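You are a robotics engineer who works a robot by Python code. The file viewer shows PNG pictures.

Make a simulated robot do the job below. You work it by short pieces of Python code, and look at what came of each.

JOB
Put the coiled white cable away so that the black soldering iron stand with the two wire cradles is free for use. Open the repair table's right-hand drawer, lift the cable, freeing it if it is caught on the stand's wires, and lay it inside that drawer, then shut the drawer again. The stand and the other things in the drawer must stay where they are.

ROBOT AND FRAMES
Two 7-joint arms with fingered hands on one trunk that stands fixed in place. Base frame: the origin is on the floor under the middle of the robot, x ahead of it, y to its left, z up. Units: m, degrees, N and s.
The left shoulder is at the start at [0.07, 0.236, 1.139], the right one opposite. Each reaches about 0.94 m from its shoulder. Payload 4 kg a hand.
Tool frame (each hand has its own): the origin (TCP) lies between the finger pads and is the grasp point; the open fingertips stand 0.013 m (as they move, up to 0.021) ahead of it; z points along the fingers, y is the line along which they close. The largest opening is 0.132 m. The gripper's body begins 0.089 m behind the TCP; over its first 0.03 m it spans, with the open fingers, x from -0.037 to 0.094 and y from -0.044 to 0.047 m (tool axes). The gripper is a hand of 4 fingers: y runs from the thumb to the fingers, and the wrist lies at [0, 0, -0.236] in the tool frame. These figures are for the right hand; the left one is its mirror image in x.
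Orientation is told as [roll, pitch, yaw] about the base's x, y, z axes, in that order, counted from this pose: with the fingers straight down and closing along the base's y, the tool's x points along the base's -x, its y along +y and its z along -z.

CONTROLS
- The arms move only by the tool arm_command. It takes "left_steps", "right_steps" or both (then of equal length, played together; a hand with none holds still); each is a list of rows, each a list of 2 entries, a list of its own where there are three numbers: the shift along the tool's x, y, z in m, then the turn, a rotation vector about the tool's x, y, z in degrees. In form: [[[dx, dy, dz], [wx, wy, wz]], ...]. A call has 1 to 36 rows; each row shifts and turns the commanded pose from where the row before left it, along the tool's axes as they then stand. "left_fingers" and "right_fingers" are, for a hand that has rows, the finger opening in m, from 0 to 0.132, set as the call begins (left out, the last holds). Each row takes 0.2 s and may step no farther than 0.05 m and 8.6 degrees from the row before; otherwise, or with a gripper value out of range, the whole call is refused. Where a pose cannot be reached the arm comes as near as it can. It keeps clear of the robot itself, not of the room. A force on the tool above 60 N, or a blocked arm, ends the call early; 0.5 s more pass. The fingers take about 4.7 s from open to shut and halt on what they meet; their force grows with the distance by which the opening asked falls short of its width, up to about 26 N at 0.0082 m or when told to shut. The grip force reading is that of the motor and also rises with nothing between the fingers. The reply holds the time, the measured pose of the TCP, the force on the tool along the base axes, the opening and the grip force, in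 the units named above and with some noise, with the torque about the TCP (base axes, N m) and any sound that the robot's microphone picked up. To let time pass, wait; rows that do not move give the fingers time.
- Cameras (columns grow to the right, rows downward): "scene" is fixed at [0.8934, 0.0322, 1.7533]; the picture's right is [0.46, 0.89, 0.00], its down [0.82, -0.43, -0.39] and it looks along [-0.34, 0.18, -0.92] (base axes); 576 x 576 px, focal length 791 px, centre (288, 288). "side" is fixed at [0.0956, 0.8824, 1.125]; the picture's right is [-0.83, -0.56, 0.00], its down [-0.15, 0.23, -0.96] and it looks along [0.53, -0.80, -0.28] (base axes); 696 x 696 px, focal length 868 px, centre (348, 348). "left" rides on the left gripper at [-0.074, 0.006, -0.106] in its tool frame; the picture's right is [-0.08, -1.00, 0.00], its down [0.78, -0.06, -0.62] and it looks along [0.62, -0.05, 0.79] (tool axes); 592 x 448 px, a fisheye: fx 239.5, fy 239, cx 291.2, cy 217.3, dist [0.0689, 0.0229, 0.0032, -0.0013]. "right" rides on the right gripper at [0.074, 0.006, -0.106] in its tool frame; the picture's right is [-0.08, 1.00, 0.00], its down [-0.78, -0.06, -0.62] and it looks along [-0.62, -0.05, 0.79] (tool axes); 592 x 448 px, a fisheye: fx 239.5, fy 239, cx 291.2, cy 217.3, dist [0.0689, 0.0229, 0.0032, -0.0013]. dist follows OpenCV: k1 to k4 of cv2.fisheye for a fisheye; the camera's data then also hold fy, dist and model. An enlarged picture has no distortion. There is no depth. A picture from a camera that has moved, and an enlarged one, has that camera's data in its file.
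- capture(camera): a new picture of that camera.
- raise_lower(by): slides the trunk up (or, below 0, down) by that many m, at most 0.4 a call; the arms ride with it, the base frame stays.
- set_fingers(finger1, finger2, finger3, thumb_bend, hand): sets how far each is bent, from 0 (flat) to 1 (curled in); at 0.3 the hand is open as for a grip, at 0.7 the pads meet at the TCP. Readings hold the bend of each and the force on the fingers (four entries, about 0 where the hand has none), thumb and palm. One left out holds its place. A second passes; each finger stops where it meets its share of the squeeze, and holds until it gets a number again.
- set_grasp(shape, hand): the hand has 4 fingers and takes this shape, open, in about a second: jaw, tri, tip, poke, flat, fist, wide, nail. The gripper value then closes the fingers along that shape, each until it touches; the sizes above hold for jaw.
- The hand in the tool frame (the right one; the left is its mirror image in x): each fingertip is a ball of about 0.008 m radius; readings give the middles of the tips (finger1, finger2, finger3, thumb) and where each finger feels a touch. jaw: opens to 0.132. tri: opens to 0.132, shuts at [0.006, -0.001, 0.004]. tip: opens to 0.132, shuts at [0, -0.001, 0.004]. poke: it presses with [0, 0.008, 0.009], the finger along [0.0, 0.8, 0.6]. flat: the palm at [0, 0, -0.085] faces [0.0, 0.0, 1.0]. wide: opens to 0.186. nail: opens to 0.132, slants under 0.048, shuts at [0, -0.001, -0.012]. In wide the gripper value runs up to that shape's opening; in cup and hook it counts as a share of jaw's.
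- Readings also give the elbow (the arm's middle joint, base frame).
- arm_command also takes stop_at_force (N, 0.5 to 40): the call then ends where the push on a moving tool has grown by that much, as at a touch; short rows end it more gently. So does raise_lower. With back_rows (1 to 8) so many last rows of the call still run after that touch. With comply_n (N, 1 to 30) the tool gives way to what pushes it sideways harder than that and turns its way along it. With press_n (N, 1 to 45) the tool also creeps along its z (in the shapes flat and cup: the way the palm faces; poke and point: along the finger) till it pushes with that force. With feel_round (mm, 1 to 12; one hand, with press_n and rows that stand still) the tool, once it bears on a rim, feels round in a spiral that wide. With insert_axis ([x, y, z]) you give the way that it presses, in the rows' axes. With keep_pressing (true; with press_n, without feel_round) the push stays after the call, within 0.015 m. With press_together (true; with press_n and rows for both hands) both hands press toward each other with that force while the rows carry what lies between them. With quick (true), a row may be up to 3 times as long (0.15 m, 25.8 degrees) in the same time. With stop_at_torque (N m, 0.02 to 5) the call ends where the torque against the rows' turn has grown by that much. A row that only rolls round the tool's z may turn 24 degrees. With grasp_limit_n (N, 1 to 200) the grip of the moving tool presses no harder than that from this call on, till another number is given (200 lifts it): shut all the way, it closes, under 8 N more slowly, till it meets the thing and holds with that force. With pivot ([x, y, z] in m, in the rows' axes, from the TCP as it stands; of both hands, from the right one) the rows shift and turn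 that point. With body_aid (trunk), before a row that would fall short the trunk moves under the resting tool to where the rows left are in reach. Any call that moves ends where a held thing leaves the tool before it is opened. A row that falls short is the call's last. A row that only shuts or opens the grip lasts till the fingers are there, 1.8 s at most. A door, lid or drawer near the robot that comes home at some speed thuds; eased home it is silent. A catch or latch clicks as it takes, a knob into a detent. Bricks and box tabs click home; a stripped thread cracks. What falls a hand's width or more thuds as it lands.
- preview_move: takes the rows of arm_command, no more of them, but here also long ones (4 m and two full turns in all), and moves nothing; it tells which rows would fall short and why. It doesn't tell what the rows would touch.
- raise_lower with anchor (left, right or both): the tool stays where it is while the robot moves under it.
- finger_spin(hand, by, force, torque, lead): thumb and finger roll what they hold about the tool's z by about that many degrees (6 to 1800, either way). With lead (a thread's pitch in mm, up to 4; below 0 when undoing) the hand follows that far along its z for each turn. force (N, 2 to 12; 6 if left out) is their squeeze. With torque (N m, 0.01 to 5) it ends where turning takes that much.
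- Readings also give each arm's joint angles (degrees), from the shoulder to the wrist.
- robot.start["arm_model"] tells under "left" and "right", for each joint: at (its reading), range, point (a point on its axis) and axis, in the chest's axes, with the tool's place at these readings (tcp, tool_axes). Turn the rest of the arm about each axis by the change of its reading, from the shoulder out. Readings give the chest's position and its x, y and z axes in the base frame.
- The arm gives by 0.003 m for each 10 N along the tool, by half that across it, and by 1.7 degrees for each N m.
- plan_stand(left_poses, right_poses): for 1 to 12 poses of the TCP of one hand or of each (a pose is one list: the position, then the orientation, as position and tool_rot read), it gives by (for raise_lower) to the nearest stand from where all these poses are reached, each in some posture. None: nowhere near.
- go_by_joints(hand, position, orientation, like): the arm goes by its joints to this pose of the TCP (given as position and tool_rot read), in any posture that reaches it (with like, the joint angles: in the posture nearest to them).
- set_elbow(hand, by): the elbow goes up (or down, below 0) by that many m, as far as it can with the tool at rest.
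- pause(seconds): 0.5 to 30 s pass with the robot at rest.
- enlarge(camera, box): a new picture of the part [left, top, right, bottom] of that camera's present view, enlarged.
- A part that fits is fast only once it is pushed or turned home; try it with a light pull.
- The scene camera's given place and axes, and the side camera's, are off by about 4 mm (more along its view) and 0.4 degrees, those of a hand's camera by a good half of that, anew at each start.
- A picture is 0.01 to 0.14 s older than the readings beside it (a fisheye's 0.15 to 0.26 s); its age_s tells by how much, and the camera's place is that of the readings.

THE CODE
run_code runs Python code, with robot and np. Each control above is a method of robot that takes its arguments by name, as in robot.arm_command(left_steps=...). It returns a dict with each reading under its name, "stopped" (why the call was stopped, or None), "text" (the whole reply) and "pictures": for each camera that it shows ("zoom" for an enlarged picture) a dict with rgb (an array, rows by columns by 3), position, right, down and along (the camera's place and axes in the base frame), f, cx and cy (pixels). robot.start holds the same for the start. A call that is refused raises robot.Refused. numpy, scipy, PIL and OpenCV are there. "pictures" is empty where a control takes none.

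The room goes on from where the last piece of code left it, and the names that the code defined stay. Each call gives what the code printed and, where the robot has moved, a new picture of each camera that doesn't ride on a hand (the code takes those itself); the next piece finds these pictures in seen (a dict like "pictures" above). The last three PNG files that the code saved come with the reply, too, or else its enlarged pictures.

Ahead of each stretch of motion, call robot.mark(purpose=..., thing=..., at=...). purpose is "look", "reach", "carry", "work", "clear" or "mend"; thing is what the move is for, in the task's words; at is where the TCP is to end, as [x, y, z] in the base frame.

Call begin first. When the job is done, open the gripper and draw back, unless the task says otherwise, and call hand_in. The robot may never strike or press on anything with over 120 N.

Request:
begin()

```text
The code runs in /workdir/runs/start0.
time_s: 0.0
left_position: [0.5129, 0.3386, 1.1138]
left_tool_rot: [-0.1, -0.2, 0.1]
left_contact_force: [0.6, -0.4, 0.2]
left_wrist_torque: [-0.01, 0.01, 0.0]
left_width: 0.1318
left_finger_force: 0.0
left_shape: jaw
left_bend: [0.3, 0.3, 0.3, 0.3]
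left_finger forces: [0.0, 0.0, 0.0, 0.0, 0.1, 0.0]
left_fingertips: [[-0.023, 0.0736, 0.005], [-0.0001, 0.0741, 0.0051], [0.0229, 0.0735, 0.0052], [0.0004, -0.0763, 0.004]]
left_joint angles: [-25.2, 146.3, 36.1, 91.2, -83.8, 48.6, -145.1]
left_elbow: [0.2211, 0.4126, 1.399]
right_position: [0.6145, -0.0455, 1.0332]
right_tool_rot: [-0.2, 0.2, 0.1]
right_contact_force: [0.7, -0.5, -0.1]
right_wrist_torque: [-0.03, 0.01, -0.01]
right_width: 0.1317
right_finger_force: 0.2
right_shape: jaw
right_bend: [0.3, 0.3, 0.3, 0.3]
right_finger forces: [0.0, 0.1, 0.0, 0.1, 0.1, 0.0]
right_fingertips: [[0.0234, 0.0749, 0.0053], [-0.0004, 0.0735, 0.0043], [-0.0233, 0.0732, 0.0048], [-0.0001, -0.0743, 0.0034]]
right_joint angles: [125.4, -0.1, -121.0, 60.1, -83.7, 45.2, 52.7]
right_elbow: [0.362, -0.2084, 1.3269]
trunk travel left (down, up): [-0.618, 0.322]
chest position: [0.0042, 0.0014, 1.1379]
chest axes: [[1.0, 0.0004, -0.0037], [-0.0004, 1.0, -0.0012], [0.0037, 0.0012, 1.0]]
at 0 s; pictures: scene, side
```

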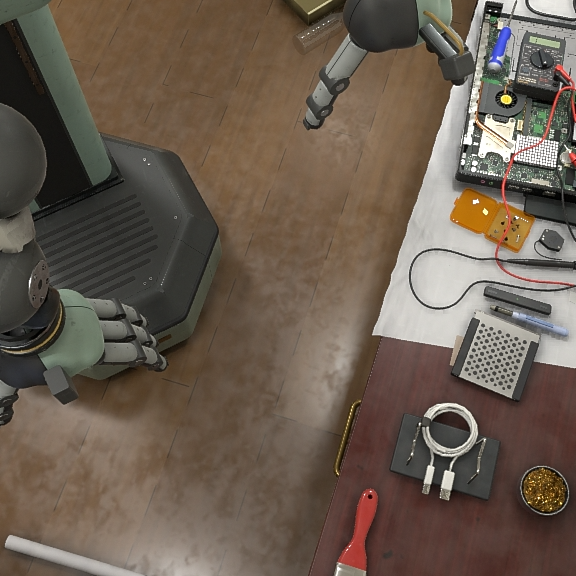

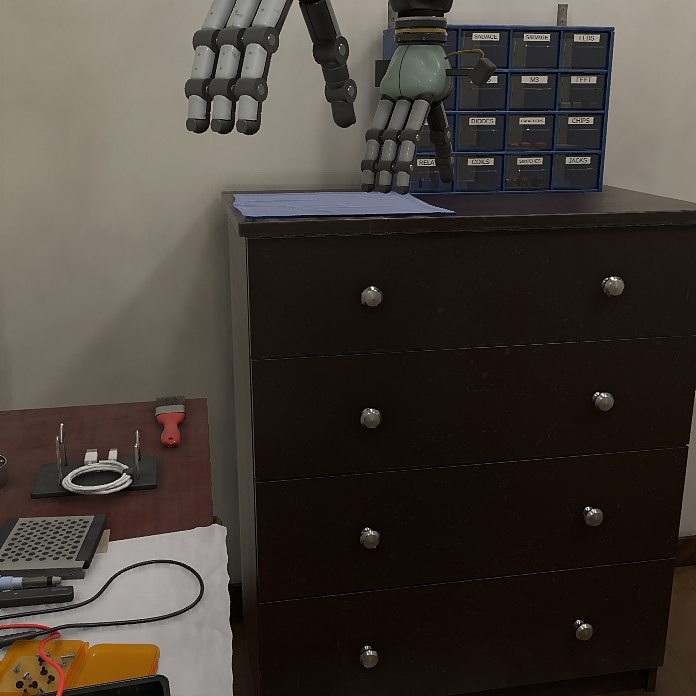

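```python
from PIL import Image
import json
P=robot.start['pictures']
for k,v in P.items():
    print(k,{a:(np.round(b,4).tolist() if a!='rgb' and not isinstance(b,str) else None) for a,b in v.items()})
print(robot.start.keys())
print(json.dumps(robot.start['arm_model'],default=lambda x:np.array(x).tolist()))
def save(p,name): Image.fromarray(np.array(p['rgb']).astype(np.uint8)).save(name)
z1=robot.enlarge(camera='scene',box=[380,390,510,520])['pictures']['zoom']; save(z1,'z1.png')
z2=robot.enlarge(camera='side',box=[20,400,170,550])['pictures']['zoom']; save(z2,'z2.png')
z3=robot.enlarge(camera='scene',box=[290,380,410,500])['pictures']['zoom']; save(z3,'z3.png')
print({a:b for a,b in z1.items() if a!='rgb'}, z1['rgb'].shape)
```

```text
scene {'position': [0.8934, 0.0322, 1.7533], 'right': [0.4637, 0.886, 0.0], 'down': [0.8175, -0.4279, -0.3855], 'along': [-0.3415, 0.1787, -0.9227], 'f': 791.3, 'cx': 288.0, 'cy': 288.0, 'age_s': 0.107, 'rgb': None}
right {'position': [0.5421, -0.0388, 1.139], 'right': [0.0765, 0.997, 0.0], 'down': [0.7849, -0.0602, 0.6168], 'along': [0.6149, -0.0472, -0.7871], 'f': 239.5, 'cx': 291.2, 'cy': 217.3, 'fy': 239.0, 'dist': [0.0689, 0.0229, 0.0032, -0.0013], 'model': None, 'age_s': 0.247, 'rgb': None}
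left {'position': [0.5888, 0.3445, 1.2204], 'right': [0.0782, -0.9969, 0.002], 'down': [-0.7866, -0.0605, 0.6145], 'along': [-0.6125, -0.0496, -0.7889], 'f': 239.5, 'cx': 291.2, 'cy': 217.3, 'fy': 239.0, 'dist': [0.0689, 0.0229, 0.0032, -0.0013], 'model': None, 'age_s': 0.242, 'rgb': None}
side {'position': [0.0956, 0.8824, 1.125], 'right': [-0.8314, -0.5556, 0.0], 'down': [-0.1528, 0.2287, -0.9614], 'along': [0.5342, -0.7994, -0.275], 'f': 868.4, 'cx': 348.0, 'cy': 348.0, 'age_s': 0.125, 'rgb': None}
dict_keys(['stopped', 'text', 'time_s', 'left_position', 'left_tool_rot', 'left_contact_force', 'left_wrist_torque', 'left_width', 'left_finger_force', 'left_shape', 'left_bend', 'left_finger forces', 'left_fingertips', 'left_joint angles', 'left_elbow', 'right_position', 'right_tool_rot', 'right_contact_force', 'right_wrist_torque', 'right_width', 'right_finger_force', 'right_shape', 'right_bend', 'right_finger forces', 'right_fingertips', 'right_joint angles', 'right_elbow', 'trunk travel left (down, up)', 'chest position', 'chest axes', 'pictures', 'arm_model'])
{"left": {"at": [-25.21, 146.32, 36.11, 91.23, -83.8, 48.59, -145.08], "range": [[-66.0, 170.0], [-23.0, 147.0], [-147.0, 147.0], [2.0, 144.0], [-84.0, 84.0], [-115.0, 115.0], [-172.0, 172.0]], "point": [[0.0657, 0.1609, 0.0007], [0.0657, 0.2342, 0.0008], [0.1024, 0.2919, 0.0795], [0.2152, 0.4111, 0.2616], [0.4685, 0.2875, 0.2679], [0.5027, 0.3357, 0.2163], [0.5033, 0.3357, 0.1613]], "axis": [[0.0, -1.0, -0.0012], [0.9063, 0.0005, -0.4225], [-0.3516, -0.5537, -0.7549], [0.3448, 0.6731, -0.6543], [-0.3702, -0.543, -0.7537], [-0.8203, 0.5718, -0.009], [-0.0106, 0.0006, 0.9999]], "slides": [false, false, false, false, false, false, false], "tcp": [0.5052, 0.3356, -0.02], "tool_axes": [[-0.9999, -0.0008, -0.0106], [-0.0008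, 1.0, -0.0006], [0.0106, -0.0006, -0.9999]]}, "right": {"at": [125.36, -0.09, -121.02, 60.06, -83.68, 45.25, 52.71], "range": [[-66.0, 170.0], [-23.0, 147.0], [-147.0, 147.0], [2.0, 144.0], [-84.0, 84.0], [-115.0, 115.0], [-172.0, 172.0]], "point": [[0.0657, -0.1636, 0.0003], [0.0657, -0.2369, 0.0002], [0.1505, -0.2368, 0.0609], [0.3576, -0.2096, 0.1892], [0.5613, -0.0147, 0.1912], [0.606, -0.0484, 0.1362], [0.6063, -0.0484, 0.0812]], "axis": [[0.0, -1.0, -0.0012], [0.5818, 0.001, -0.8134], [0.8133, 0.001, 0.5818], [-0.4993, 0.5145, 0.6971], [0.5557, -0.4271, 0.7132], [0.6057, 0.7957, 0.0045], [0.0062, 0.0009, -1.0]], "slides": [false, false, false, false, false, false, false], "tcp": [0.6075, -0.0482, -0.1001], "tool_axes": [[-1.0, -0.0001, -0.0062], [-0.0001, 1.0, 0.0009], [0.0062, 0.0009, -1.0]]}}
{'position': array([0.8934, 0.0322, 1.7533]), 'right': array([0.4637, 0.886 , 0.    ]), 'down': array([ 0.8175, -0.4279, -0.3855]), 'along': array([-0.3415,  0.1787, -0.9227]), 'f': 3506.0, 'cx': -407.6, 'cy': -451.9, 'age_s': 0.107} (576, 576, 3)
at 0 s; pictures: z1.png, z2.png, z3.png
```

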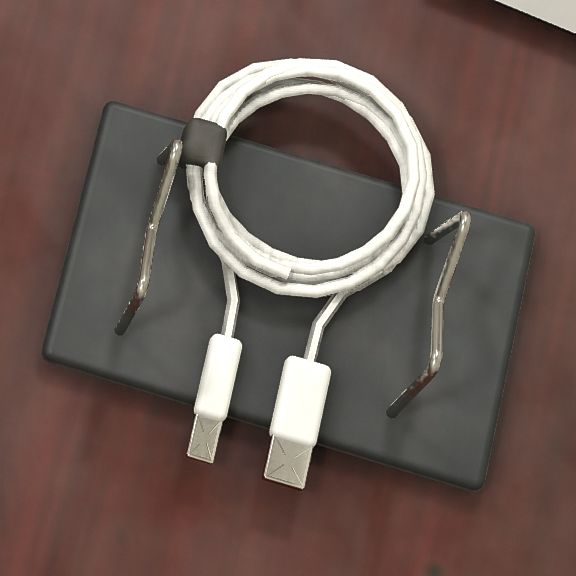

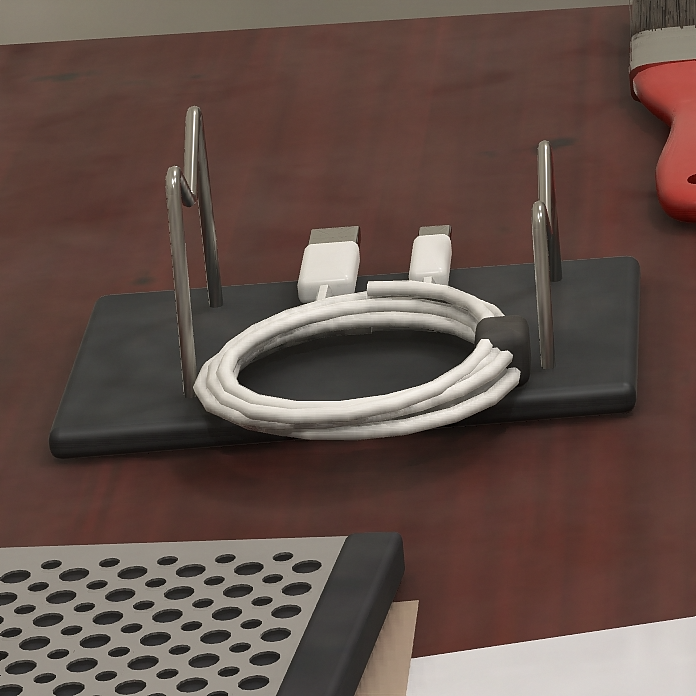

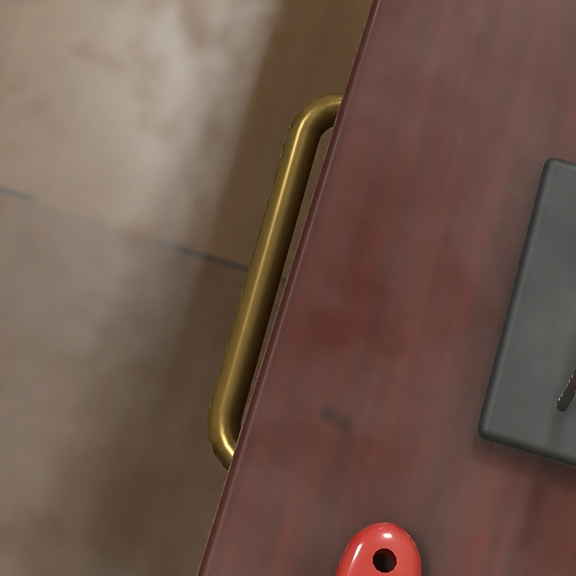

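```python
import cv2
def ray(p,u,v):
    if p.get('model'):
        K=np.array([[p['f'],0,p['cx']],[0,p['fy'],p['cy']],[0,0,1.]])
        a,b=cv2.fisheye.undistortPoints(np.array([[[u,v]]],float),K,np.array(p['dist'],float))[0,0]
    else:
        a,b=(u-p['cx'])/p['f'],(v-p['cy'])/p['f']
    d=a*np.array(p['right'])+b*np.array(p['down'])+np.array(p['along'])
    return np.array(p['position']),d/np.linalg.norm(d)
def onz(p,u,v,z):
    o,d=ray(p,u,v); return o+d*(z-o[2])/d[2]
def tri(*rs):
    A=sum(np.eye(3)-np.outer(d,d) for o,d in rs); b=sum((np.eye(3)-np.outer(d,d))@o for o,d in rs)
    x=np.linalg.solve(A,b)
    return x,[float(np.linalg.norm(np.cross(x-o,d))) for o,d in rs]
def proj(p,X):
    d=np.array(X)-np.array(p['position']); c=np.array([d@p['right'],d@p['down'],d@p['along']])
    if p.get('model'):
        r=np.hypot(c[0],c[1]); t=np.arctan2(r,c[2]); k=p['dist']
        td=t*(1+k[0]*t**2+k[1]*t**4+k[2]*t**6+k[3]*t**8)
        return np.array([p['cx']+p['f']*td*c[0]/r,p['cy']+p['fy']*td*c[1]/r])
    return np.array([p['cx']+p['f']*c[0]/c[2],p['cy']+p['f']*c[1]/c[2]])
np.set_printoptions(precision=4,suppress=True)
prs={'tall top near':((465,214),(174,169)),'tall top far':((437,368),(194,109)),'short top near':((177,143),(539,204)),'short top far':((142,296),(545,143)),
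'tall foot near':((429,240),(190,396)),'tall foot far':((392,413),(216,305)),'short foot far':((120,332),(556,279)),'short foot near':((161,161),(548,367)),
'base near far-from-edge':((533,229),(52,437)),'base near edge':((108,103),(634,388)),'base far edge':((44,356),(637,259)),'base far2':((483,488),(101,297)),
'usbA tip':((284,486),(335,229)),'usbB tip':((200,460),(435,226)),'tie':((204,141),(503,322)),'cable end':((290,273),(368,288))}
for k,(a,b) in prs.items(): print(k,*tri(ray(z1,*a),ray(z2,*b)))
save(P['right'],'r.png');save(P['left'],'l.png')
z4=robot.enlarge(camera='side',box=[130,380,330,580])['pictures']['zoom']; save(z4,'z4.png')
```

```text
tall top near [0.8246 0.342  0.7837] [0.0002860099281000513, 0.0002860099280999978]
tall top far [0.8562 0.3121 0.782 ] [0.0002708883539857065, 0.00027088835398602826]
short top near [0.7685 0.2853 0.7686] [0.0002449418156681658, 0.00024494181566807007]
short top far [0.8006 0.2542 0.7666] [0.00019472848846833728, 0.00019472848846811995]
tall foot near [0.8222 0.3456 0.7295] [0.00014969044241105347, 0.00014969044241096708]
tall foot far [0.8591 0.3089 0.7298] [0.00011548736642485017, 0.00011548736642490367]
short foot far [0.803  0.2516 0.7295] [0.00018069957351241517, 0.0001806995735125268]
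short foot near [0.766  0.2884 0.7294] [0.00024711536923332367, 0.0002471153692333637]
base near far-from-edge [0.8335 0.3749 0.7279] [8.990549200831514e-05, 8.9905492008754e-05]
base near edge [0.7433 0.2836 0.728 ] [8.298709855221455e-05, 8.298709855239333e-05]
base far edge [0.7986 0.2289 0.7278] [0.0002254246231093087, 0.00022542462310950041]
base far2 [0.8885 0.3203 0.729 ] [0.0006339642665546247, 0.0006339642665545426]
usbA tip [0.8622 0.2693 0.7352] [0.00015757344241339085, 0.00015757344241327774]
usbB tip [0.845  0.2523 0.734 ] [0.00010915735546557445, 0.00010915735546556833]
tie [0.7685 0.2988 0.744 ] [0.00012053683931661979, 0.00012053683931642246]
cable end [0.8125 0.3009 0.7426] [5.3860497884339926e-05, 5.38604978843312e-05]
at 0 s; pictures: r.png, l.png, z4.png
```

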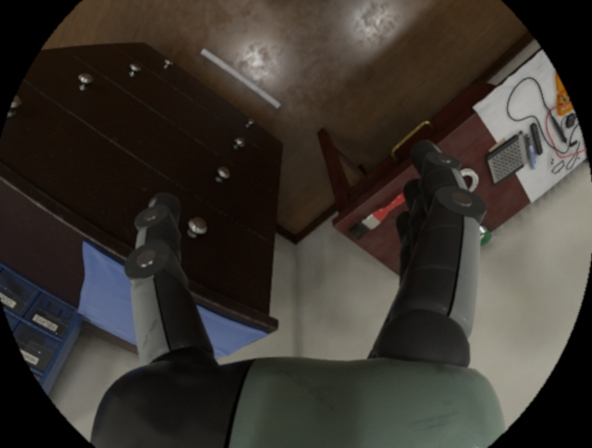

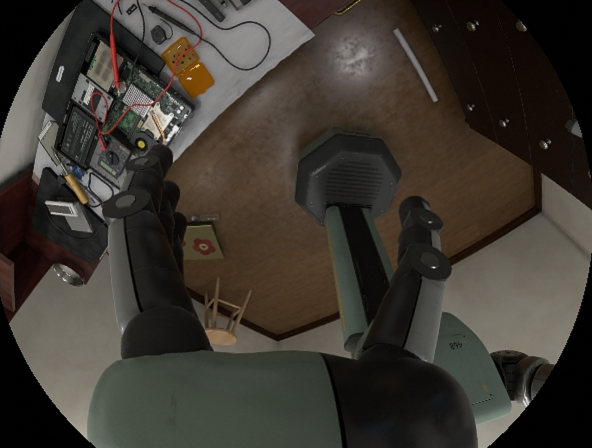

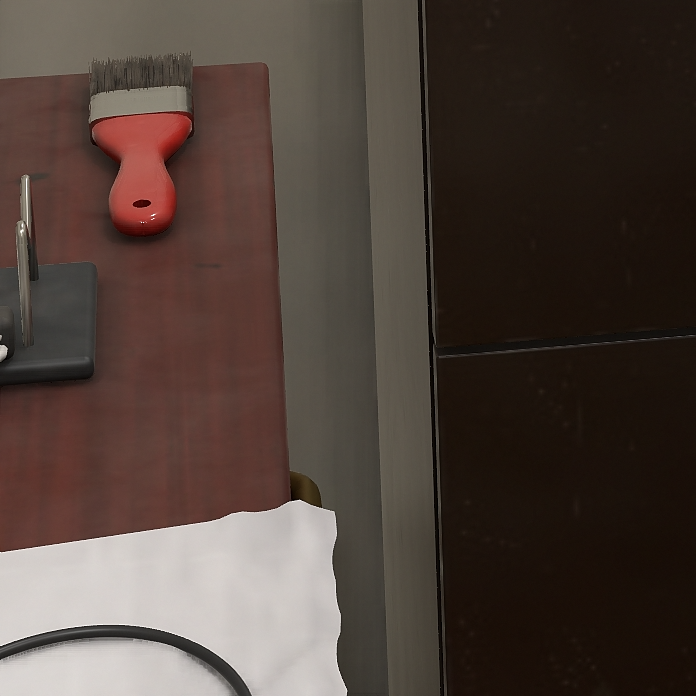

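```python
z5=robot.enlarge(camera='right',box=[370,95,460,185])['pictures']['zoom']; save(z5,'z5.png')
z6=robot.enlarge(camera='right',box=[300,50,520,270])['pictures']['zoom']; save(z6,'z6.png')
z7=robot.enlarge(camera='left',box=[310,0,390,50])['pictures']['zoom']; save(z7,'z7.png')
print({a:b for a,b in z5.items() if a!='rgb'}, z5['rgb'].shape)
for uv in [(377,0),(200,575)]: print(onz(z3,*uv,0.72))
for uv in [(267,66),(290,490)]: print(onz(z4,*uv,0.72))
print(tri(ray(z3,337,419),ray(z4,207,266)))
print(tri(ray(z3,384,560),ray(z4,141,203)))
```

```text
{'position': array([ 0.5421, -0.0388,  1.139 ]), 'right': array([0.0765, 0.997 , 0.    ]), 'down': array([ 0.7849, -0.0602,  0.6168]), 'along': array([ 0.6149, -0.0472, -0.7871]), 'f': 1111.2, 'cx': -378.0, 'cy': 725.5, 'age_s': 0.247} (592, 592, 3)
[0.6806 0.2662 0.72  ]
[0.7956 0.1461 0.72  ]
[0.9027 0.0324 0.72  ]
[0.6451 0.3025 0.72  ]
(array([0.777 , 0.1983, 0.7213]), [3.054259191019147e-05, 3.05425919103474e-05])
(array([0.8159, 0.1894, 0.7325]), [8.433039818509263e-05, 8.433039818490363e-05])
at 0 s; pictures: z5.png, z6.png, z7.png
```

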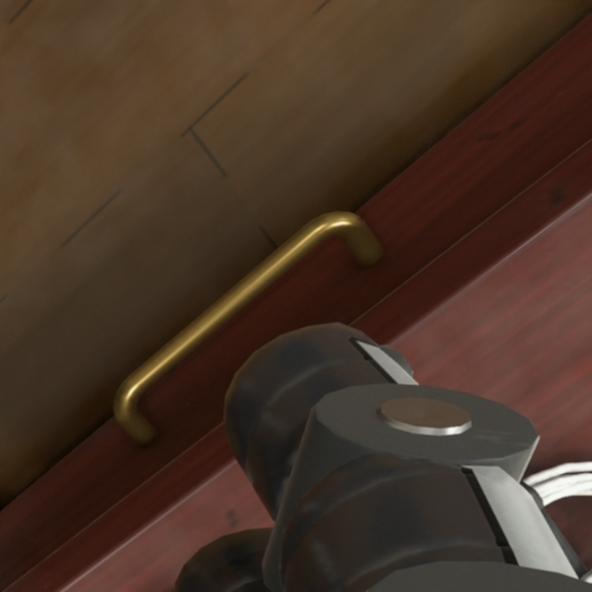

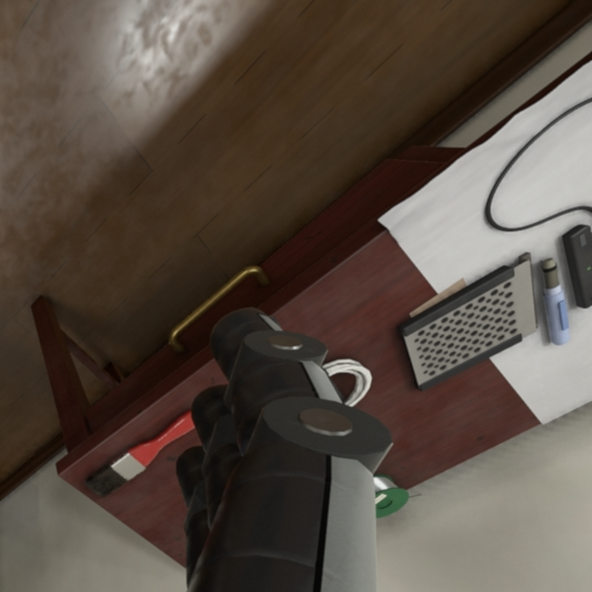

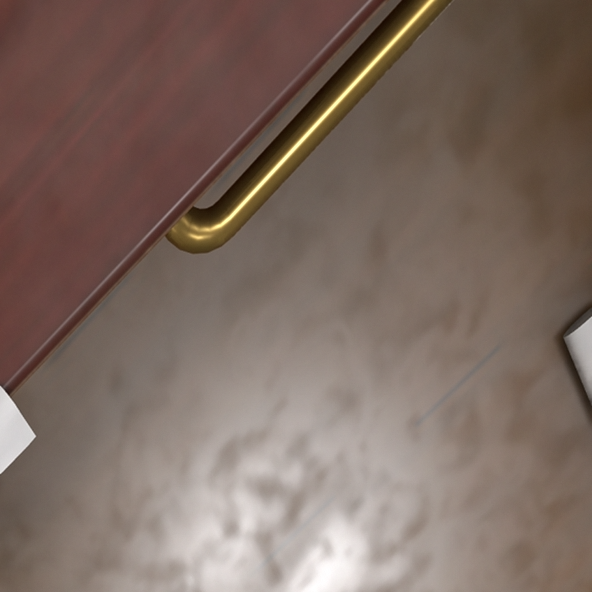

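```python
ang=np.radians(43.7)
N=np.array([np.cos(ang),np.sin(ang),0]); T=np.array([-np.sin(ang),np.cos(ang),0]); Z=np.array([0,0,1.])
M=np.array([N,T,Z])
def tb(x): return M@np.array(x)
def bs(x): return M.T@np.array(x)
def show(k,*rs):
    x,e=tri(*rs); print(k,x,tb(x),np.round(e,4)); return x
show('cornerL',ray(z3,309,120),ray(z5,335,222),ray(z7,210,235))
show('cornerL',ray(z3,309,120),ray(z5,335,222))
show('cornerR',ray(z3,225,430),ray(z5,126,395))
for p in [[0.6806,0.2662,0.72],[0.7956,0.1461,0.72],[0.9027,0.0324,.72],[0.6451,0.3025,.72]]: print(tb(p))
def onn(p,u,v,n):
    o,d=ray(p,u,v); return o+d*(n-o@N)/(d@N)
for z in (0.63,0.64,0.65):
  print('feet',z,tb(onz(z5,372,256,z)),tb(onz(z5,146,437,z)))
for uv in [(592,138),(0,569),(592,12),(0,512),(592,190),(62,592)]:
    print(uv,[tb(onn(z5,*uv,n)) for n in (0.676,0.69,0.70)])
```

```text
cornerL [0.6857 0.2486 0.6417] [ 0.6675 -0.294   0.6417] [0.0018 0.0014 0.0014]
cornerL [0.6864 0.2485 0.6424] [ 0.6679 -0.2946  0.6424] [0.0014 0.0014]
cornerR [0.756  0.1802 0.6391] [ 0.671  -0.392   0.6391] [0.0012 0.0012]
[ 0.676  -0.2778  0.72  ]
[ 0.6761 -0.444   0.72  ]
[ 0.675  -0.6002  0.72  ]
[ 0.6754 -0.227   0.72  ]
feet 0.63 [ 0.7013 -0.2863  0.63  ] [ 0.7017 -0.3982  0.63  ]
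feet 0.64 [ 0.6947 -0.2886  0.64  ] [ 0.6951 -0.3983  0.64  ]
feet 0.65 [ 0.6881 -0.2908  0.65  ] [ 0.6884 -0.3984  0.65  ]
(592, 138) [array([ 0.676 , -0.2304,  0.6973]), array([ 0.69  , -0.2227,  0.6774]), array([ 0.7   , -0.2171,  0.6632])]
(0, 569) [array([ 0.676 , -0.4811,  0.6793]), array([ 0.69  , -0.4846,  0.6586]), array([ 0.7   , -0.4871,  0.6438])]
(592, 12) [array([ 0.676 , -0.1877,  0.6308]), array([ 0.69 , -0.178,  0.608]), array([ 0.7   , -0.1711,  0.5916])]
(0, 512) [array([ 0.676 , -0.4683,  0.6398]), array([ 0.69  , -0.4712,  0.6174]), array([ 0.7   , -0.4733,  0.6013])]
(592, 190) [array([ 0.676 , -0.2462,  0.7218]), array([ 0.69  , -0.2392,  0.703 ]), array([ 0.7   , -0.2341,  0.6896])]
(62, 592) [array([ 0.676 , -0.4625,  0.7229]), array([ 0.69  , -0.4652,  0.7041]), array([ 0.7   , -0.4672,  0.6908])]
at 0 s; pictures: none, as the robot has not moved
```

```python
from scipy.spatial.transform import Rotation as Ro, Slerp
S=P['side'];Rr=P['right']
show('knob top-left',ray(S,372,296),ray(Rr,197,226))
show('knob2',ray(S,371,418),ray(Rr,223,173))
show('knob3',ray(S,370,538),ray(Rr,240,143))
show('knob top-right',ray(S,613,285),ray(Rr,14,103))
show('knob 2-right',ray(S,604,401),ray(Rr,86,79))
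show('top corner',ray(S,240,224),ray(Rr,277,329))
R0=np.diag([-1.,1,-1])
def rpy2R(r): return Ro.from_euler('xyz',r,degrees=True).as_matrix()@R0
def R2rpy(R): return Ro.from_matrix(R@R0.T).as_euler('xyz',degrees=True)
def Ryz(y,z):
    z=np.array(z,float);z/=np.linalg.norm(z);y=np.array(y,float);y=y-(y@z)*z;y/=np.linalg.norm(y)
    return np.column_stack([np.cross(y,z),y,z])
def pose(p,R): return [float(a) for a in list(p)+list(R2rpy(R))]
def Rh(phi):
    f=np.radians(phi); return Ryz(Z,N*np.cos(f)-Z*np.sin(f))
# coil
for uv,z in [((312,59),.738),((433,185),.738),((310,297),.738),((186,190),.738),((312,97),.735),((401,180),.74),((310,259),.74),((218,180),.74)]: print(uv,tb(onz(z1,*uv,z)))
for k,(a,b) in prs.items(): print(k,tb(tri(ray(z1,*a),ray(z2,*b))[0]))
for phi in (0,15,25):
    print(phi,robot.plan_stand(right_poses=[pose(bs([n,-.343,.641]),Rh(phi)) for n in (0.667,0.55,0.42)])['text'])
for tilt in (0,10,20,30):
    f=np.radians(tilt)
    R=Ryz(T,-Z*np.cos(f)+N*np.sin(f))
    print(tilt,robot.plan_stand(left_poses=[pose(bs([0.792,-.283,z]),R) for z in (0.74,0.83)])['text'])
```

```text
knob top-left [ 0.7875 -0.221   0.835 ] [ 0.4166 -0.7039  0.835 ] [0.0011 0.0011]
knob2 [ 0.7884 -0.2212  0.6361] [ 0.4172 -0.7046  0.6361] [0.0004 0.0004]
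knob3 [ 0.7902 -0.22    0.424 ] [ 0.4193 -0.705   0.424 ] [0.0016 0.0016]
knob top-right [ 0.5056 -0.4923  0.8361] [ 0.0254 -0.7052  0.8361] [0.0039 0.0039]
knob 2-right [ 0.5037 -0.4972  0.6392] [ 0.0206 -0.7075  0.6392] [0.0015 0.0015]
top corner [ 0.9394 -0.0942  0.9483] [ 0.614  -0.7171  0.9483] [0.0005 0.0005]
(312, 59) [ 0.7864 -0.2792  0.738 ]
(433, 185) [ 0.8291 -0.3044  0.738 ]
(310, 297) [ 0.8031 -0.3475  0.738 ]
(186, 190) [ 0.7612 -0.3289  0.738 ]
(312, 97) [ 0.7896 -0.2894  0.735 ]
(401, 180) [ 0.8196 -0.3065  0.74  ]
(310, 259) [ 0.8001 -0.3374  0.74  ]
(218, 180) [ 0.7691 -0.3236  0.74  ]
tall top near [ 0.8324 -0.3225  0.7837]
tall top far [ 0.8346 -0.3659  0.782 ]
short top near [ 0.7528 -0.3247  0.7686]
short top far [ 0.7544 -0.3693  0.7666]
tall foot near [ 0.8332 -0.3182  0.7295]
tall foot far [ 0.8345 -0.3702  0.7298]
short foot far [ 0.7544 -0.3729  0.7295]
short foot near [ 0.753  -0.3207  0.7294]
base near far-from-edge [ 0.8616 -0.3048  0.7279]
base near edge [ 0.7334 -0.3085  0.728 ]
base far edge [ 0.7355 -0.3862  0.7278]
base far2 [ 0.8636 -0.3823  0.729 ]
usbA tip [ 0.8094 -0.401   0.7352]
usbB tip [ 0.7852 -0.4014  0.734 ]
tie [ 0.762  -0.3149  0.744 ]
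cable end [ 0.7953 -0.3438  0.7426]
0 by: -0.4
15 by: -0.4
25 by: -0.3
0 by: None
10 by: None
20 by: -0.1
30 by: -0.1
at 0 s; pictures: scene, side
```

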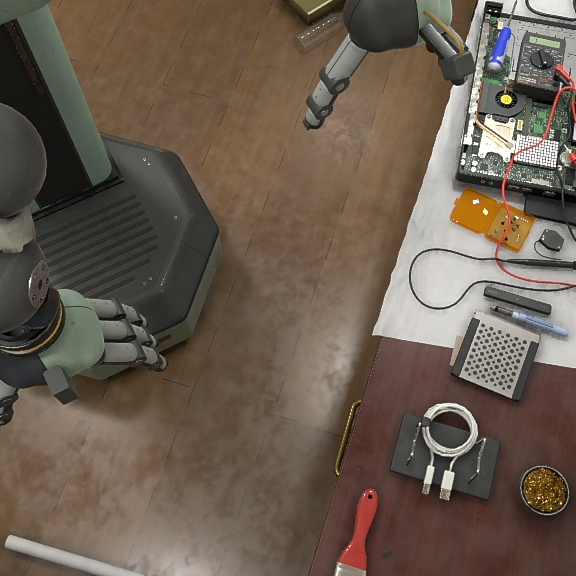

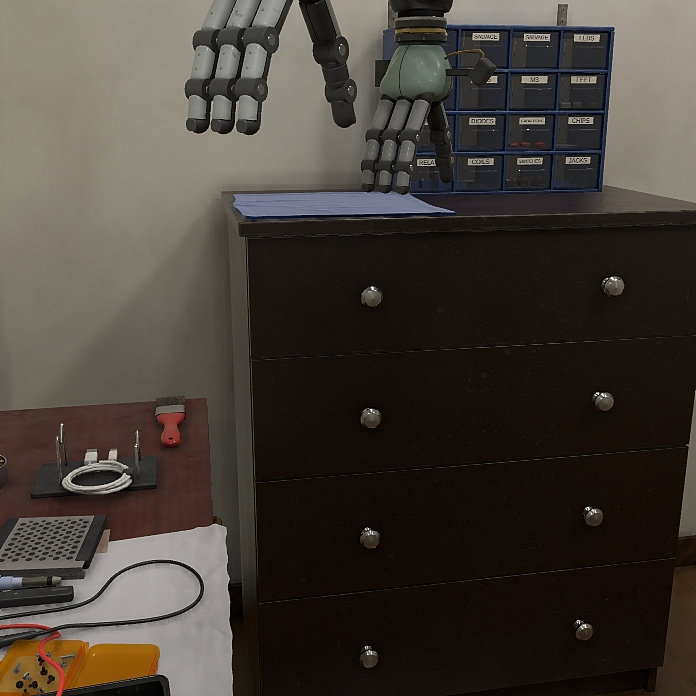

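```python
from scipy.optimize import least_squares
AM=robot.start['arm_model']
C0=np.array(robot.start['chest position']); CA=np.array(robot.start['chest axes']).T
def fk(h,q,dz=0,pts=False):
    m=AM[h]; R=np.eye(3); t=np.zeros(3); L=[]
    for i in range(7):
        p=np.array(m['point'][i]); L.append(R@p+t)
        Ri=Ro.from_rotvec(np.radians(q[i]-m['at'][i])*np.array(m['axis'][i])).as_matrix()
        t=R@(p-Ri@p)+t; R=R@Ri
    c=C0+[0,0,dz]
    p=c+CA@(R@np.array(m['tcp'])+t); Rt=CA@R@np.array(m['tool_axes']).T
    return (p,Rt,[c+CA@l for l in L]) if pts else (p,Rt)
def ik(h,p,R,dz,q0,w=1e-4):
    rg=np.array(AM[h]['range'])
    def f(q):
        a,b=fk(h,q,dz)
        return np.r_[(a-p)*10,Ro.from_matrix(b@R.T).as_rotvec(),w*(q-q0)]
    r=least_squares(f,np.clip(q0,rg[:,0]+.01,rg[:,1]-.01),bounds=(rg[:,0],rg[:,1]),max_nfev=60)
    return r.x,np.linalg.norm(r.fun[:3])/10,np.degrees(np.linalg.norm(r.fun[3:6]))
def path(p0,Ra,p1,Rb,n):
    s=Slerp([0,1],Ro.from_matrix([Ra,Rb]))
    return [(np.array(p0)+(np.array(p1)-np.array(p0))*u,s(u).as_matrix()) for u in np.linspace(0,1,n+1)[1:]]
def rows(p0,Ra,L):
    out=[];p0=np.array(p0)
    for p,R in L:
        out.append([(Ra.T@(p-p0)).tolist(),Ro.from_matrix(Ra.T@R).as_rotvec(degrees=True).tolist()]); p0,Ra=p,R
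    return out
st=robot.start
def cur(h,r): return np.array(r[h+'_position']),rpy2R(r[h+'_tool_rot'])
np.set_printoptions(linewidth=200)
for h in ('right','left'):
  for dz in (-0.1,-0.2,-0.3):
    for phi in (15,25):
      p,R=cur(h,st); p=p+[0,0,dz]; q=np.array(st[h+'_joint angles'])
      for n in (0.58,0.667,0.45):
        for pp,RR in path(p,R,bs([n,-.343,.641]),Rh(phi),5 if n==.58 else 2): q,e1,e2=ik(h,pp,RR,dz,q)
        p,R=pp,RR
        print(h,dz,phi,n,np.round(q),round(e1,4),round(e2,1),tb(fk(h,q,dz,True)[2][3]))
```

```text
right -0.1 15 0.58 [  61.   15. -109.   77.   24.  -21.   73.] 0.0 0.0 [ 0.0612 -0.4662  0.8639]
right -0.1 15 0.667 [  61.    0. -106.   53.   17.  -13.   78.] 0.0 0.0 [ 0.1249 -0.4039  0.8615]
right -0.1 15 0.45 [  59.   32. -115.  101.   36.  -25.   60.] 0.0 0.0 [-0.0342 -0.5122  0.8666]
right -0.1 25 0.58 [  69.   15. -110.   81.    8.  -27.   83.] 0.0 0.0 [ 0.0762 -0.4797  0.9039]
right -0.1 25 0.667 [  68.    0. -107.   57.    3.  -17.   87.] 0.0 0.0 [ 0.1379 -0.4177  0.8983]
right -0.1 25 0.45 [  68.   32. -117.  106.   21.  -34.   72.] 0.0 0.0 [-0.0179 -0.5283  0.9081]
right -0.2 15 0.58 [  72.   20. -107.   92.   15.  -30.   78.] 0.0 0.0 [ 0.0554 -0.5024  0.8238]
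right -0.2 15 0.667 [  71.    7. -103.   71.    9.  -22.   83.] 0.0 0.0 [ 0.1179 -0.453   0.8204]
right -0.2 15 0.45 [  69.   37. -112.  115.   27.  -34.   64.] 0.0 0.0 [-0.045  -0.5407  0.8224]
right -0.2 25 0.58 [  79.   19. -106.   93.   -4.  -32.   92.] 0.0 0.0 [ 0.0704 -0.5067  0.865 ]
right -0.2 25 0.667 [  78.    5. -103.   71.   -7.  -23.   93.] 0.0 0.0 [ 0.1324 -0.4547  0.8596]
right -0.2 25 0.45 [  78.   36. -111.  118.    6.  -40.   82.] 0.0 0.0 [-0.03   -0.55    0.8668]
right -0.3 15 0.58 [  82.   23. -102.  101.    2.  -35.   88.] 0.0 0.0 [ 0.0512 -0.5224  0.786 ]
right -0.3 15 0.667 [ 82.  10. -99.  80.  -2. -27.  91.] 0.0 0.0 [ 0.1147 -0.4777  0.7825]
right -0.3 15 0.45 [  80.   41. -106.  125.   10.  -41.   78.] 0.0 0.0 [-0.0541 -0.5581  0.7829]
right -0.3 25 0.58 [ 89.  21. -99.  99. -19. -33. 103.] 0.0 0.0 [ 0.0665 -0.5179  0.8252]
right -0.3 25 0.667 [ 88.   8. -98.  78. -19. -24. 102.] 0.0 0.0 [ 0.1291 -0.47    0.8208]
right -0.3 25 0.45 [  89.   39. -102.  125.  -17.  -41.  102.] 0.0 0.0 [-0.0356 -0.5588  0.8272]
left -0.1 15 0.58 [ -66.  147.   34.  113.  -22.  -34. -172.] 0.0673 54.9 [0.5403 0.0513 1.1366]
left -0.1 15 0.667 [ -66.  147.   30.  104.  -19.  -30. -172.] 0.0715 50.9 [0.5409 0.0525 1.1354]
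left -0.1 15 0.45 [ -66.  147.   37.  124.  -22.  -35. -172.] 0.0745 64.9 [0.5396 0.05   1.1381]
left -0.1 25 0.58 [ -66.  147.   34.  112.  -21.  -30. -172.] 0.0625 49.1 [0.5403 0.0513 1.1366]
left -0.1 25 0.667 [ -66.  147.   30.  103.  -19.  -26. -172.] 0.0674 45.2 [0.5409 0.0525 1.1354]
left -0.1 25 0.45 [ -66.  147.   37.  123.  -21.  -31. -172.] 0.0696 59.0 [0.5396 0.0501 1.138 ]
left -0.2 15 0.58 [ -66.  147.   45.  117.  -39.  -47. -172.] 0.0339 44.6 [0.5381 0.0478 1.0412]
left -0.2 15 0.667 [ -66.  147.   42.  107.  -36.  -43. -172.] 0.0359 39.4 [0.5387 0.0487 1.0399]
left -0.2 15 0.45 [ -66.  147.   48.  130.  -37.  -49. -172.] 0.0399 57.2 [0.5374 0.047  1.0428]
left -0.2 25 0.58 [ -66.  147.   46.  116.  -40.  -42. -172.] 0.0282 39.9 [0.5378 0.0475 1.0419]
left -0.2 25 0.667 [ -66.  147.   43.  105.  -38.  -38. -172.] 0.0307 34.6 [0.5385 0.0483 1.0404]
left -0.2 25 0.45 [ -66.  147.   50.  128.  -39.  -43. -169.] 0.0345 52.4 [0.537  0.0465 1.0437]
left -0.3 15 0.58 [ -66.  147.   59.  119.  -62.  -52. -168.] 0.0193 38.3 [0.5352 0.045  0.9479]
left -0.3 15 0.667 [ -66.  147.   54.  109.  -57.  -52. -172.] 0.0191 30.6 [0.5362 0.0457 0.9457]
left -0.3 15 0.45 [ -66.  147.   67.  133.  -65.  -47. -161.] 0.0272 52.9 [0.5337 0.0442 0.9517]
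left -0.3 25 0.58 [ -66.  147.   64.  116.  -67.  -41. -164.] 0.0181 33.7 [0.5343 0.0445 0.9502]
left -0.3 25 0.667 [ -66.  147.   58.  106.  -60.  -43. -172.] 0.0158 27.0 [0.5355 0.0452 0.9474]
left -0.3 25 0.45 [ -66.  147.   72.  130.  -69.  -35. -154.] 0.0259 47.5 [0.5328 0.044  0.9542]
at 0 s; pictures: none, as the robot has not moved
```

```python
p,R=cur('right',st)
for phi in (15,25):
    L=[(bs([n,-.343,.641]),Rh(phi)) for n in (0.58,0.667,0.45)]
    print(robot.preview_move(right_steps=rows(p,R,L))['text'])
    L=[(bs([n,-.343,.641+0.12]),Rh(phi)) for n in (0.58,0.667,0.45)]
    print(robot.preview_move(right_steps=rows(p,R,L))['text'])
def Rg(yawT,tx,ty):
    # y horizontal direction: angle from T toward -N ; tx: lean z toward -y ; ty: lean z toward +N side
    a=np.radians(yawT); y=T*np.cos(a)-N*np.sin(a)
    R=Ryz(y,-Z)
    return R@Ro.from_euler('x',tx,degrees=True).as_matrix()@Ro.from_euler('y',-ty,degrees=True).as_matrix()
cc=np.array([0.795,-0.3135,0.737])
for h in ('left',):
  for dz in (-0.12,-0.2):
    for yaw,tx,ty in [(0,10,10),(0,15,15),(20,15,10),(25,20,0),(25,20,10),(30,25,0),(30,30,0),(0,0,25),(-90,-20,0),(-90,-15,15)]:
      p,R=cur(h,st); p=p+[0,0,dz]; q=np.array(st[h+'_joint angles'])
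      a=np.radians(yaw); g=bs(cc+0.029*np.array([-np.sin(a),np.cos(a),0])); G=Rg(yaw,tx,ty)
      for up in (0.08,0):
        for pp,RR in path(p,R,g+[0,0,up],G,5 if up else 1): q,e1,e2=ik(h,pp,RR,dz,q)
        p,R=pp,RR
      print(h,dz,(yaw,tx,ty),np.round(tb(G[:,2]),2),np.round(q),round(e1,4),round(e2,1),tb(fk(h,q,dz,True)[2][3]))
```

```text
right hand would fall short: row 2 (row 2: the arm would meet the robot's body; short by 0.014 m and 0.0 degrees; another posture of the arm reaches the last pose; with body_aid the robot looks for a place from which the rows are in reach)
right fingertips at the last pose, as now bent (base frame): [[0.564, 0.096, 0.712], [0.58, 0.079, 0.712], [0.596, 0.062, 0.712], [0.552, 0.052, 0.569]]
every row is in reach
right fingertips at the last pose, as now bent (base frame): [[0.564, 0.095, 0.832], [0.58, 0.079, 0.832], [0.596, 0.062, 0.832], [0.552, 0.052, 0.689]]
every row is in reach
right fingertips at the last pose, as now bent (base frame): [[0.573, 0.104, 0.707], [0.589, 0.087, 0.707], [0.605, 0.071, 0.707], [0.543, 0.044, 0.572]]
every row is in reach
right fingertips at the last pose, as now bent (base frame): [[0.572, 0.104, 0.827], [0.588, 0.087, 0.827], [0.604, 0.07, 0.827], [0.543, 0.043, 0.692]]
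left -0.12 (0, 10, 10) [ 0.17 -0.17 -0.97] [-66. 147.  37.  69. -35.  19. -90.] 0.0105 12.3 [0.5396 0.0501 1.118 ]
left -0.12 (0, 15, 15) [ 0.26 -0.25 -0.93] [-66. 147.  37.  71. -34.  15. -88.] 0.0063 7.0 [0.5396 0.05   1.1181]
left -0.12 (20, 15, 10) [ 0.25 -0.18 -0.95] [-66. 147.  39.  72. -38.  14. -69.] 0.0081 9.7 [0.5392 0.0493 1.119 ]
left -0.12 (25, 20, 0) [ 0.14 -0.31 -0.94] [-66. 147.  36.  68. -31.  23. -63.] 0.0052 6.0 [0.5399 0.0506 1.1174]
left -0.12 (25, 20, 10) [ 0.3  -0.23 -0.93] [-66. 147.  40.  73. -38.  11. -63.] 0.0055 6.4 [0.5391 0.0493 1.1191]
left -0.12 (30, 25, 0) [ 0.21 -0.37 -0.91] [-66. 147.  36.  70. -31.  20. -58.] 0.0017 1.9 [0.5398 0.0504 1.1176]
left -0.12 (30, 30, 0) [ 0.25 -0.43 -0.87] [-66. 145.  37.  73. -29.  16. -58.] 0.0 0.0 [0.5432 0.0636 1.115 ]
left -0.12 (0, 0, 25) [ 0.42 -0.   -0.91] [-66. 147.  41.  76. -42.   1. -93.] 0.0134 16.2 [0.5388 0.0488 1.1197]
left -0.12 (-90, -20, 0) [ 0.34  0.   -0.94] [ -66.  147.   36.   73.  -28.    5. -172.] 0.0238 27.2 [0.5399 0.0506 1.1174]
left -0.12 (-90, -15, 15) [ 0.25 -0.26 -0.93] [ -66.  147.   31.   70.  -19.   13. -172.] 0.0171 16.9 [0.5408 0.0523 1.1156]
left -0.2 (0, 10, 10) [ 0.17 -0.17 -0.97] [ -66.  147.   53.   61.  -56.   20. -102.] 0.006 9.6 [0.5364 0.0459 1.0451]
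left -0.2 (0, 15, 15) [ 0.26 -0.25 -0.93] [ -66.  147.   54.   62.  -56.   17. -100.] 0.0024 3.8 [0.5363 0.0458 1.0453]
left -0.2 (20, 15, 10) [ 0.25 -0.18 -0.95] [-66. 147.  56.  64. -58.  14. -80.] 0.0042 6.7 [0.536  0.0455 1.0462]
left -0.2 (25, 20, 0) [ 0.14 -0.31 -0.94] [-66. 147.  52.  59. -54.  26. -77.] 0.0019 3.1 [0.5366 0.0461 1.0446]
left -0.2 (25, 20, 10) [ 0.3  -0.23 -0.93] [-66. 147.  56.  65. -58.  12. -74.] 0.0019 3.0 [0.5359 0.0455 1.0464]
left -0.2 (30, 25, 0) [ 0.21 -0.37 -0.91] [-66. 145.  54.  63. -53.  21. -71.] 0.0 0.0 [0.5393 0.0566 1.0433]
left -0.2 (30, 30, 0) [ 0.25 -0.43 -0.87] [-66. 140.  56.  70. -49.  15. -69.] 0.0 0.0 [0.5457 0.0865 1.0375]
left -0.2 (0, 0, 25) [ 0.42 -0.   -0.91] [ -66.  147.   57.   70.  -61.   -0. -101.] 0.0079 12.5 [0.5357 0.0453 1.0467]
left -0.2 (-90, -20, 0) [ 0.34  0.   -0.94] [ -63.  147.   45.   71.  -43.    5. -172.] 0.0153 27.7 [0.5337 0.052  1.0568]
left -0.2 (-90, -15, 15) [ 0.25 -0.26 -0.93] [ -61.  147.   35.   67.  -28.   20. -172.] 0.0087 17.5 [0.5327 0.0577 1.0625]
at 0 s; pictures: scene, side
```

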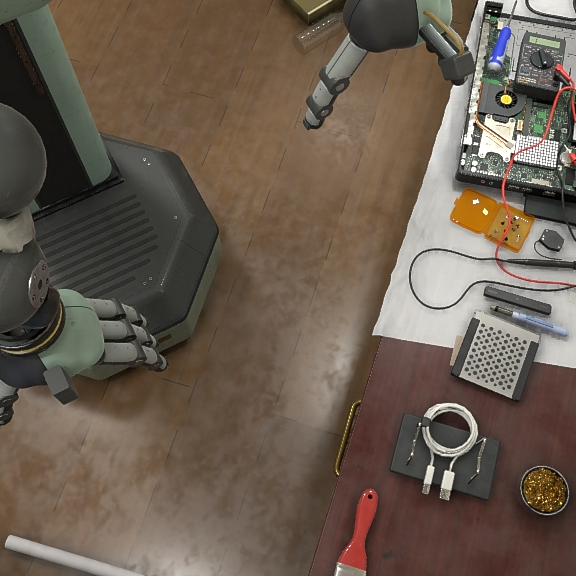

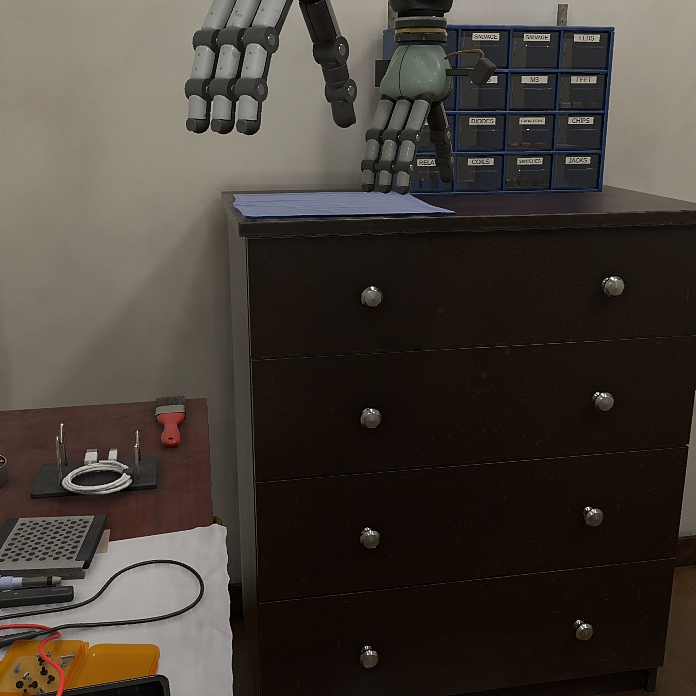

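```python
za=robot.enlarge(camera='scene',box=[400,300,560,460])['pictures']['zoom']; save(za,'za.png')
zb=robot.enlarge(camera='side',box=[0,450,150,600])['pictures']['zoom']; save(zb,'zb.png')
qn=np.array([85,10,-100,50,-60,40,60.])
for name,q0 in (('present',np.array([-60,140,55,70,-50,15,-70.])),('natural',qn)):
  for dz in (-0.12,-0.2,-0.28,-0.36):
    out=[]
    for yaw,tx,ty in [(0,10,10),(0,15,15),(0,20,10),(0,25,0),(30,15,0),(30,20,0),(55,10,0),(55,15,0),(55,20,0),(55,25,0)]:
      a=np.radians(yaw); g=bs(cc+0.029*np.array([-np.sin(a),np.cos(a),0])); G=Rg(yaw,tx,ty)
      q,e1,e2=ik('left',g,G,dz,q0,w=1e-5)
      out.append((round(e1*1000),round(e2)))
    print(name,dz,out,np.round(q))
```

```text
present -0.12 [(10, 12), (6, 7), (5, 5), (7, 7), (8, 10), (5, 6), (13, 16), (10, 12), (8, 9), (5, 6)] [-66. 147.  41.  76. -38.   6. -34.]
present -0.2 [(6, 10), (2, 4), (1, 2), (2, 3), (5, 7), (2, 3), (8, 13), (6, 9), (4, 6), (1, 2)] [-66. 147.  57.  69. -59.   7. -43.]
present -0.28 [(6, 11), (3, 5), (2, 4), (3, 5), (5, 9), (3, 4), (8, 15), (6, 11), (4, 7), (2, 3)] [-66. 147.  73.  62. -73.   4. -52.]
present -0.36 [(8, 15), (5, 9), (4, 8), (5, 10), (7, 13), (5, 9), (10, 19), (8, 15), (6, 10), (4, 6)] [-65. 147.  87.  57. -82.  -2. -58.]
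natural -0.12 [(0, 0), (0, 0), (0, 0), (0, 0), (0, 0), (0, 0), (0, 0), (0, 0), (0, 0), (0, 0)] [ 106.   31. -124.   66.  -54.    5.  -42.]
natural -0.2 [(0, 0), (0, 0), (0, 0), (0, 0), (0, 0), (0, 0), (0, 0), (0, 0), (0, 0), (0, 0)] [ 111.   32. -117.   64.  -64.    6.  -47.]
natural -0.28 [(0, 1), (0, 0), (0, 0), (0, 0), (0, 0), (0, 0), (1, 3), (0, 0), (0, 0), (0, 0)] [ 117.   29. -117.   59.  -71.   12.  -50.]
natural -0.36 [(3, 5), (0, 0), (0, 0), (1, 2), (2, 4), (0, 0), (4, 8), (2, 3), (0, 0), (0, 0)] [ 121.   22. -114.   44.  -80.   16.  -60.]
at 0 s; pictures: za.png, zb.png
```

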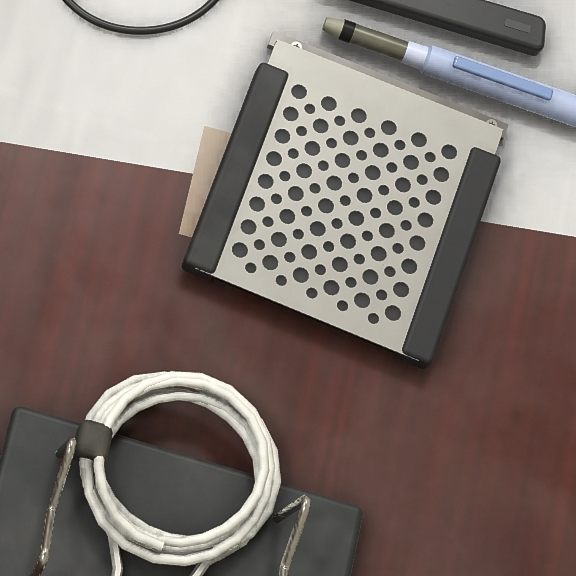

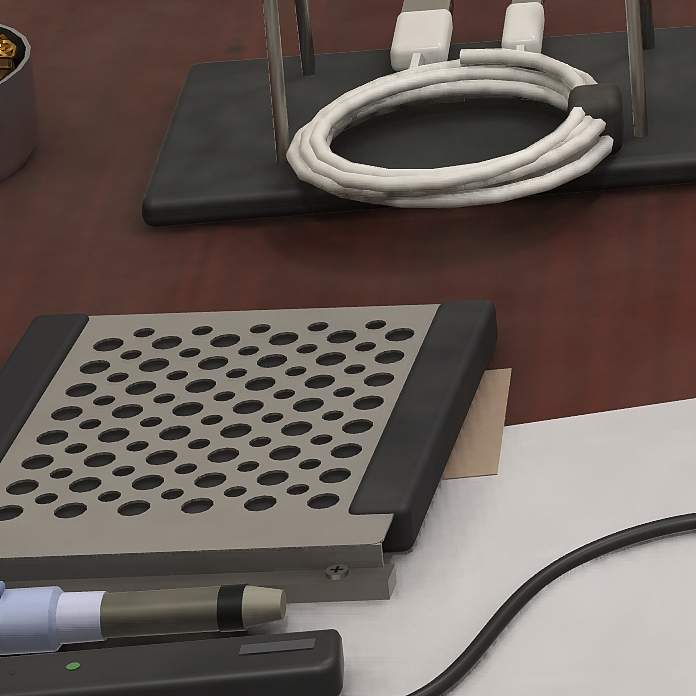

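```python
show('caddy corner',ray(za,184,266),ray(zb,492,303)); show('caddy corner2',ray(za,430,365),ray(zb,36,317))
def ease(n):
    u=np.linspace(0,1,n+1)[1:]; return u*u*(3-2*u)
def spath(ctrl,Ra,Rb,n):
    from math import comb
    s=Slerp([0,1],Ro.from_matrix([Ra,Rb])); k=len(ctrl)-1
    return [(sum(comb(k,i)*u**i*(1-u)**(k-i)*np.array(c) for i,c in enumerate(ctrl)),s(min(u,1)).as_matrix()) for u in ease(n)]
def rep(r,h):
    print('t',r['time_s'],'stopped',r['stopped']); p,R=cur(h,r)
    print(h,'tb',tb(p),'y',tb(R[:,1]),'z',tb(R[:,2]))
    for k in ('contact_force','wrist_torque','width','finger_force','bend','finger forces','fingertips','joint angles','elbow'): print('  ',k,r[h+'_'+k])
    for k in r:
        if 'touch' in k or 'sound' in k or 'heard' in k: print('  ',k,r[k])
    print('   chest',r['chest position'])
RH=Rh(20); Hc=bs([0.667,-0.343,0.641]); pre=Hc-0.06*RH[:,2]
robot.mark(purpose='reach',thing="right-hand drawer's handle",at=Hc.tolist())
r=robot.raise_lower(by=-0.16)
p,R=cur('right',r)
rw=rows(p,R,spath([p,pre-0.07*RH[:,2],pre],R,RH,18))
pv=robot.preview_move(right_steps=rw)['text']; print(pv)
if 'every row' in pv:
    r=robot.arm_command(right_steps=rw,right_fingers=0.04)
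    rep(r,'right'); print(r['pictures'].keys())
    c1=robot.capture(camera='right')['pictures']['right']; save(c1,'c1.png')
    c2=robot.enlarge(camera='right',box=[200,90,400,290])['pictures']['zoom']; save(c2,'c2.png')
    c3=robot.enlarge(camera='scene',box=[220,350,400,530])['pictures']['zoom']; save(c3,'c3.png')
```

```text
caddy corner [0.727  0.3667 0.7301] [ 0.779  -0.2372  0.7301] [0.0006 0.0006]
caddy corner2 [0.8008 0.426  0.731 ] [ 0.8733 -0.2453  0.731 ] [0.0002 0.0002]
every row is in reach
right fingertips at the last pose, as now bent (base frame): [[0.684, 0.21, 0.729], [0.7, 0.194, 0.729], [0.716, 0.177, 0.729], [0.663, 0.158, 0.59]]
t 7.1 stopped None
right tb [ 0.6097 -0.3445  0.6598] y [0.3404 0.0016 0.9403] z [ 0.9403 -0.0006 -0.3404]
   contact_force [0.2, -0.6, -0.7]
   wrist_torque [0.0, 0.03, 0.03]
   width 0.0412
   finger_force 0.2
   bend [0.58, 0.58, 0.58, 0.57]
   finger forces [0.1, 0.0, 0.0, 0.0, 0.0, 0.0]
   fingertips [[0.0229, 0.0279, 0.0055], [0.0, 0.0279, 0.005], [-0.0231, 0.0279, 0.0044], [-0.0004, -0.0302, 0.0031]]
   joint angles [74.6, 14.5, -107.8, 84.5, 7.3, -28.6, 85.7]
   elbow [0.3972, -0.2949, 0.8766]
   chest [0.0045, 0.0002, 0.9789]
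dict_keys([])
at 7 s; pictures: scene, side, c1.png, c2.png, c3.png
```

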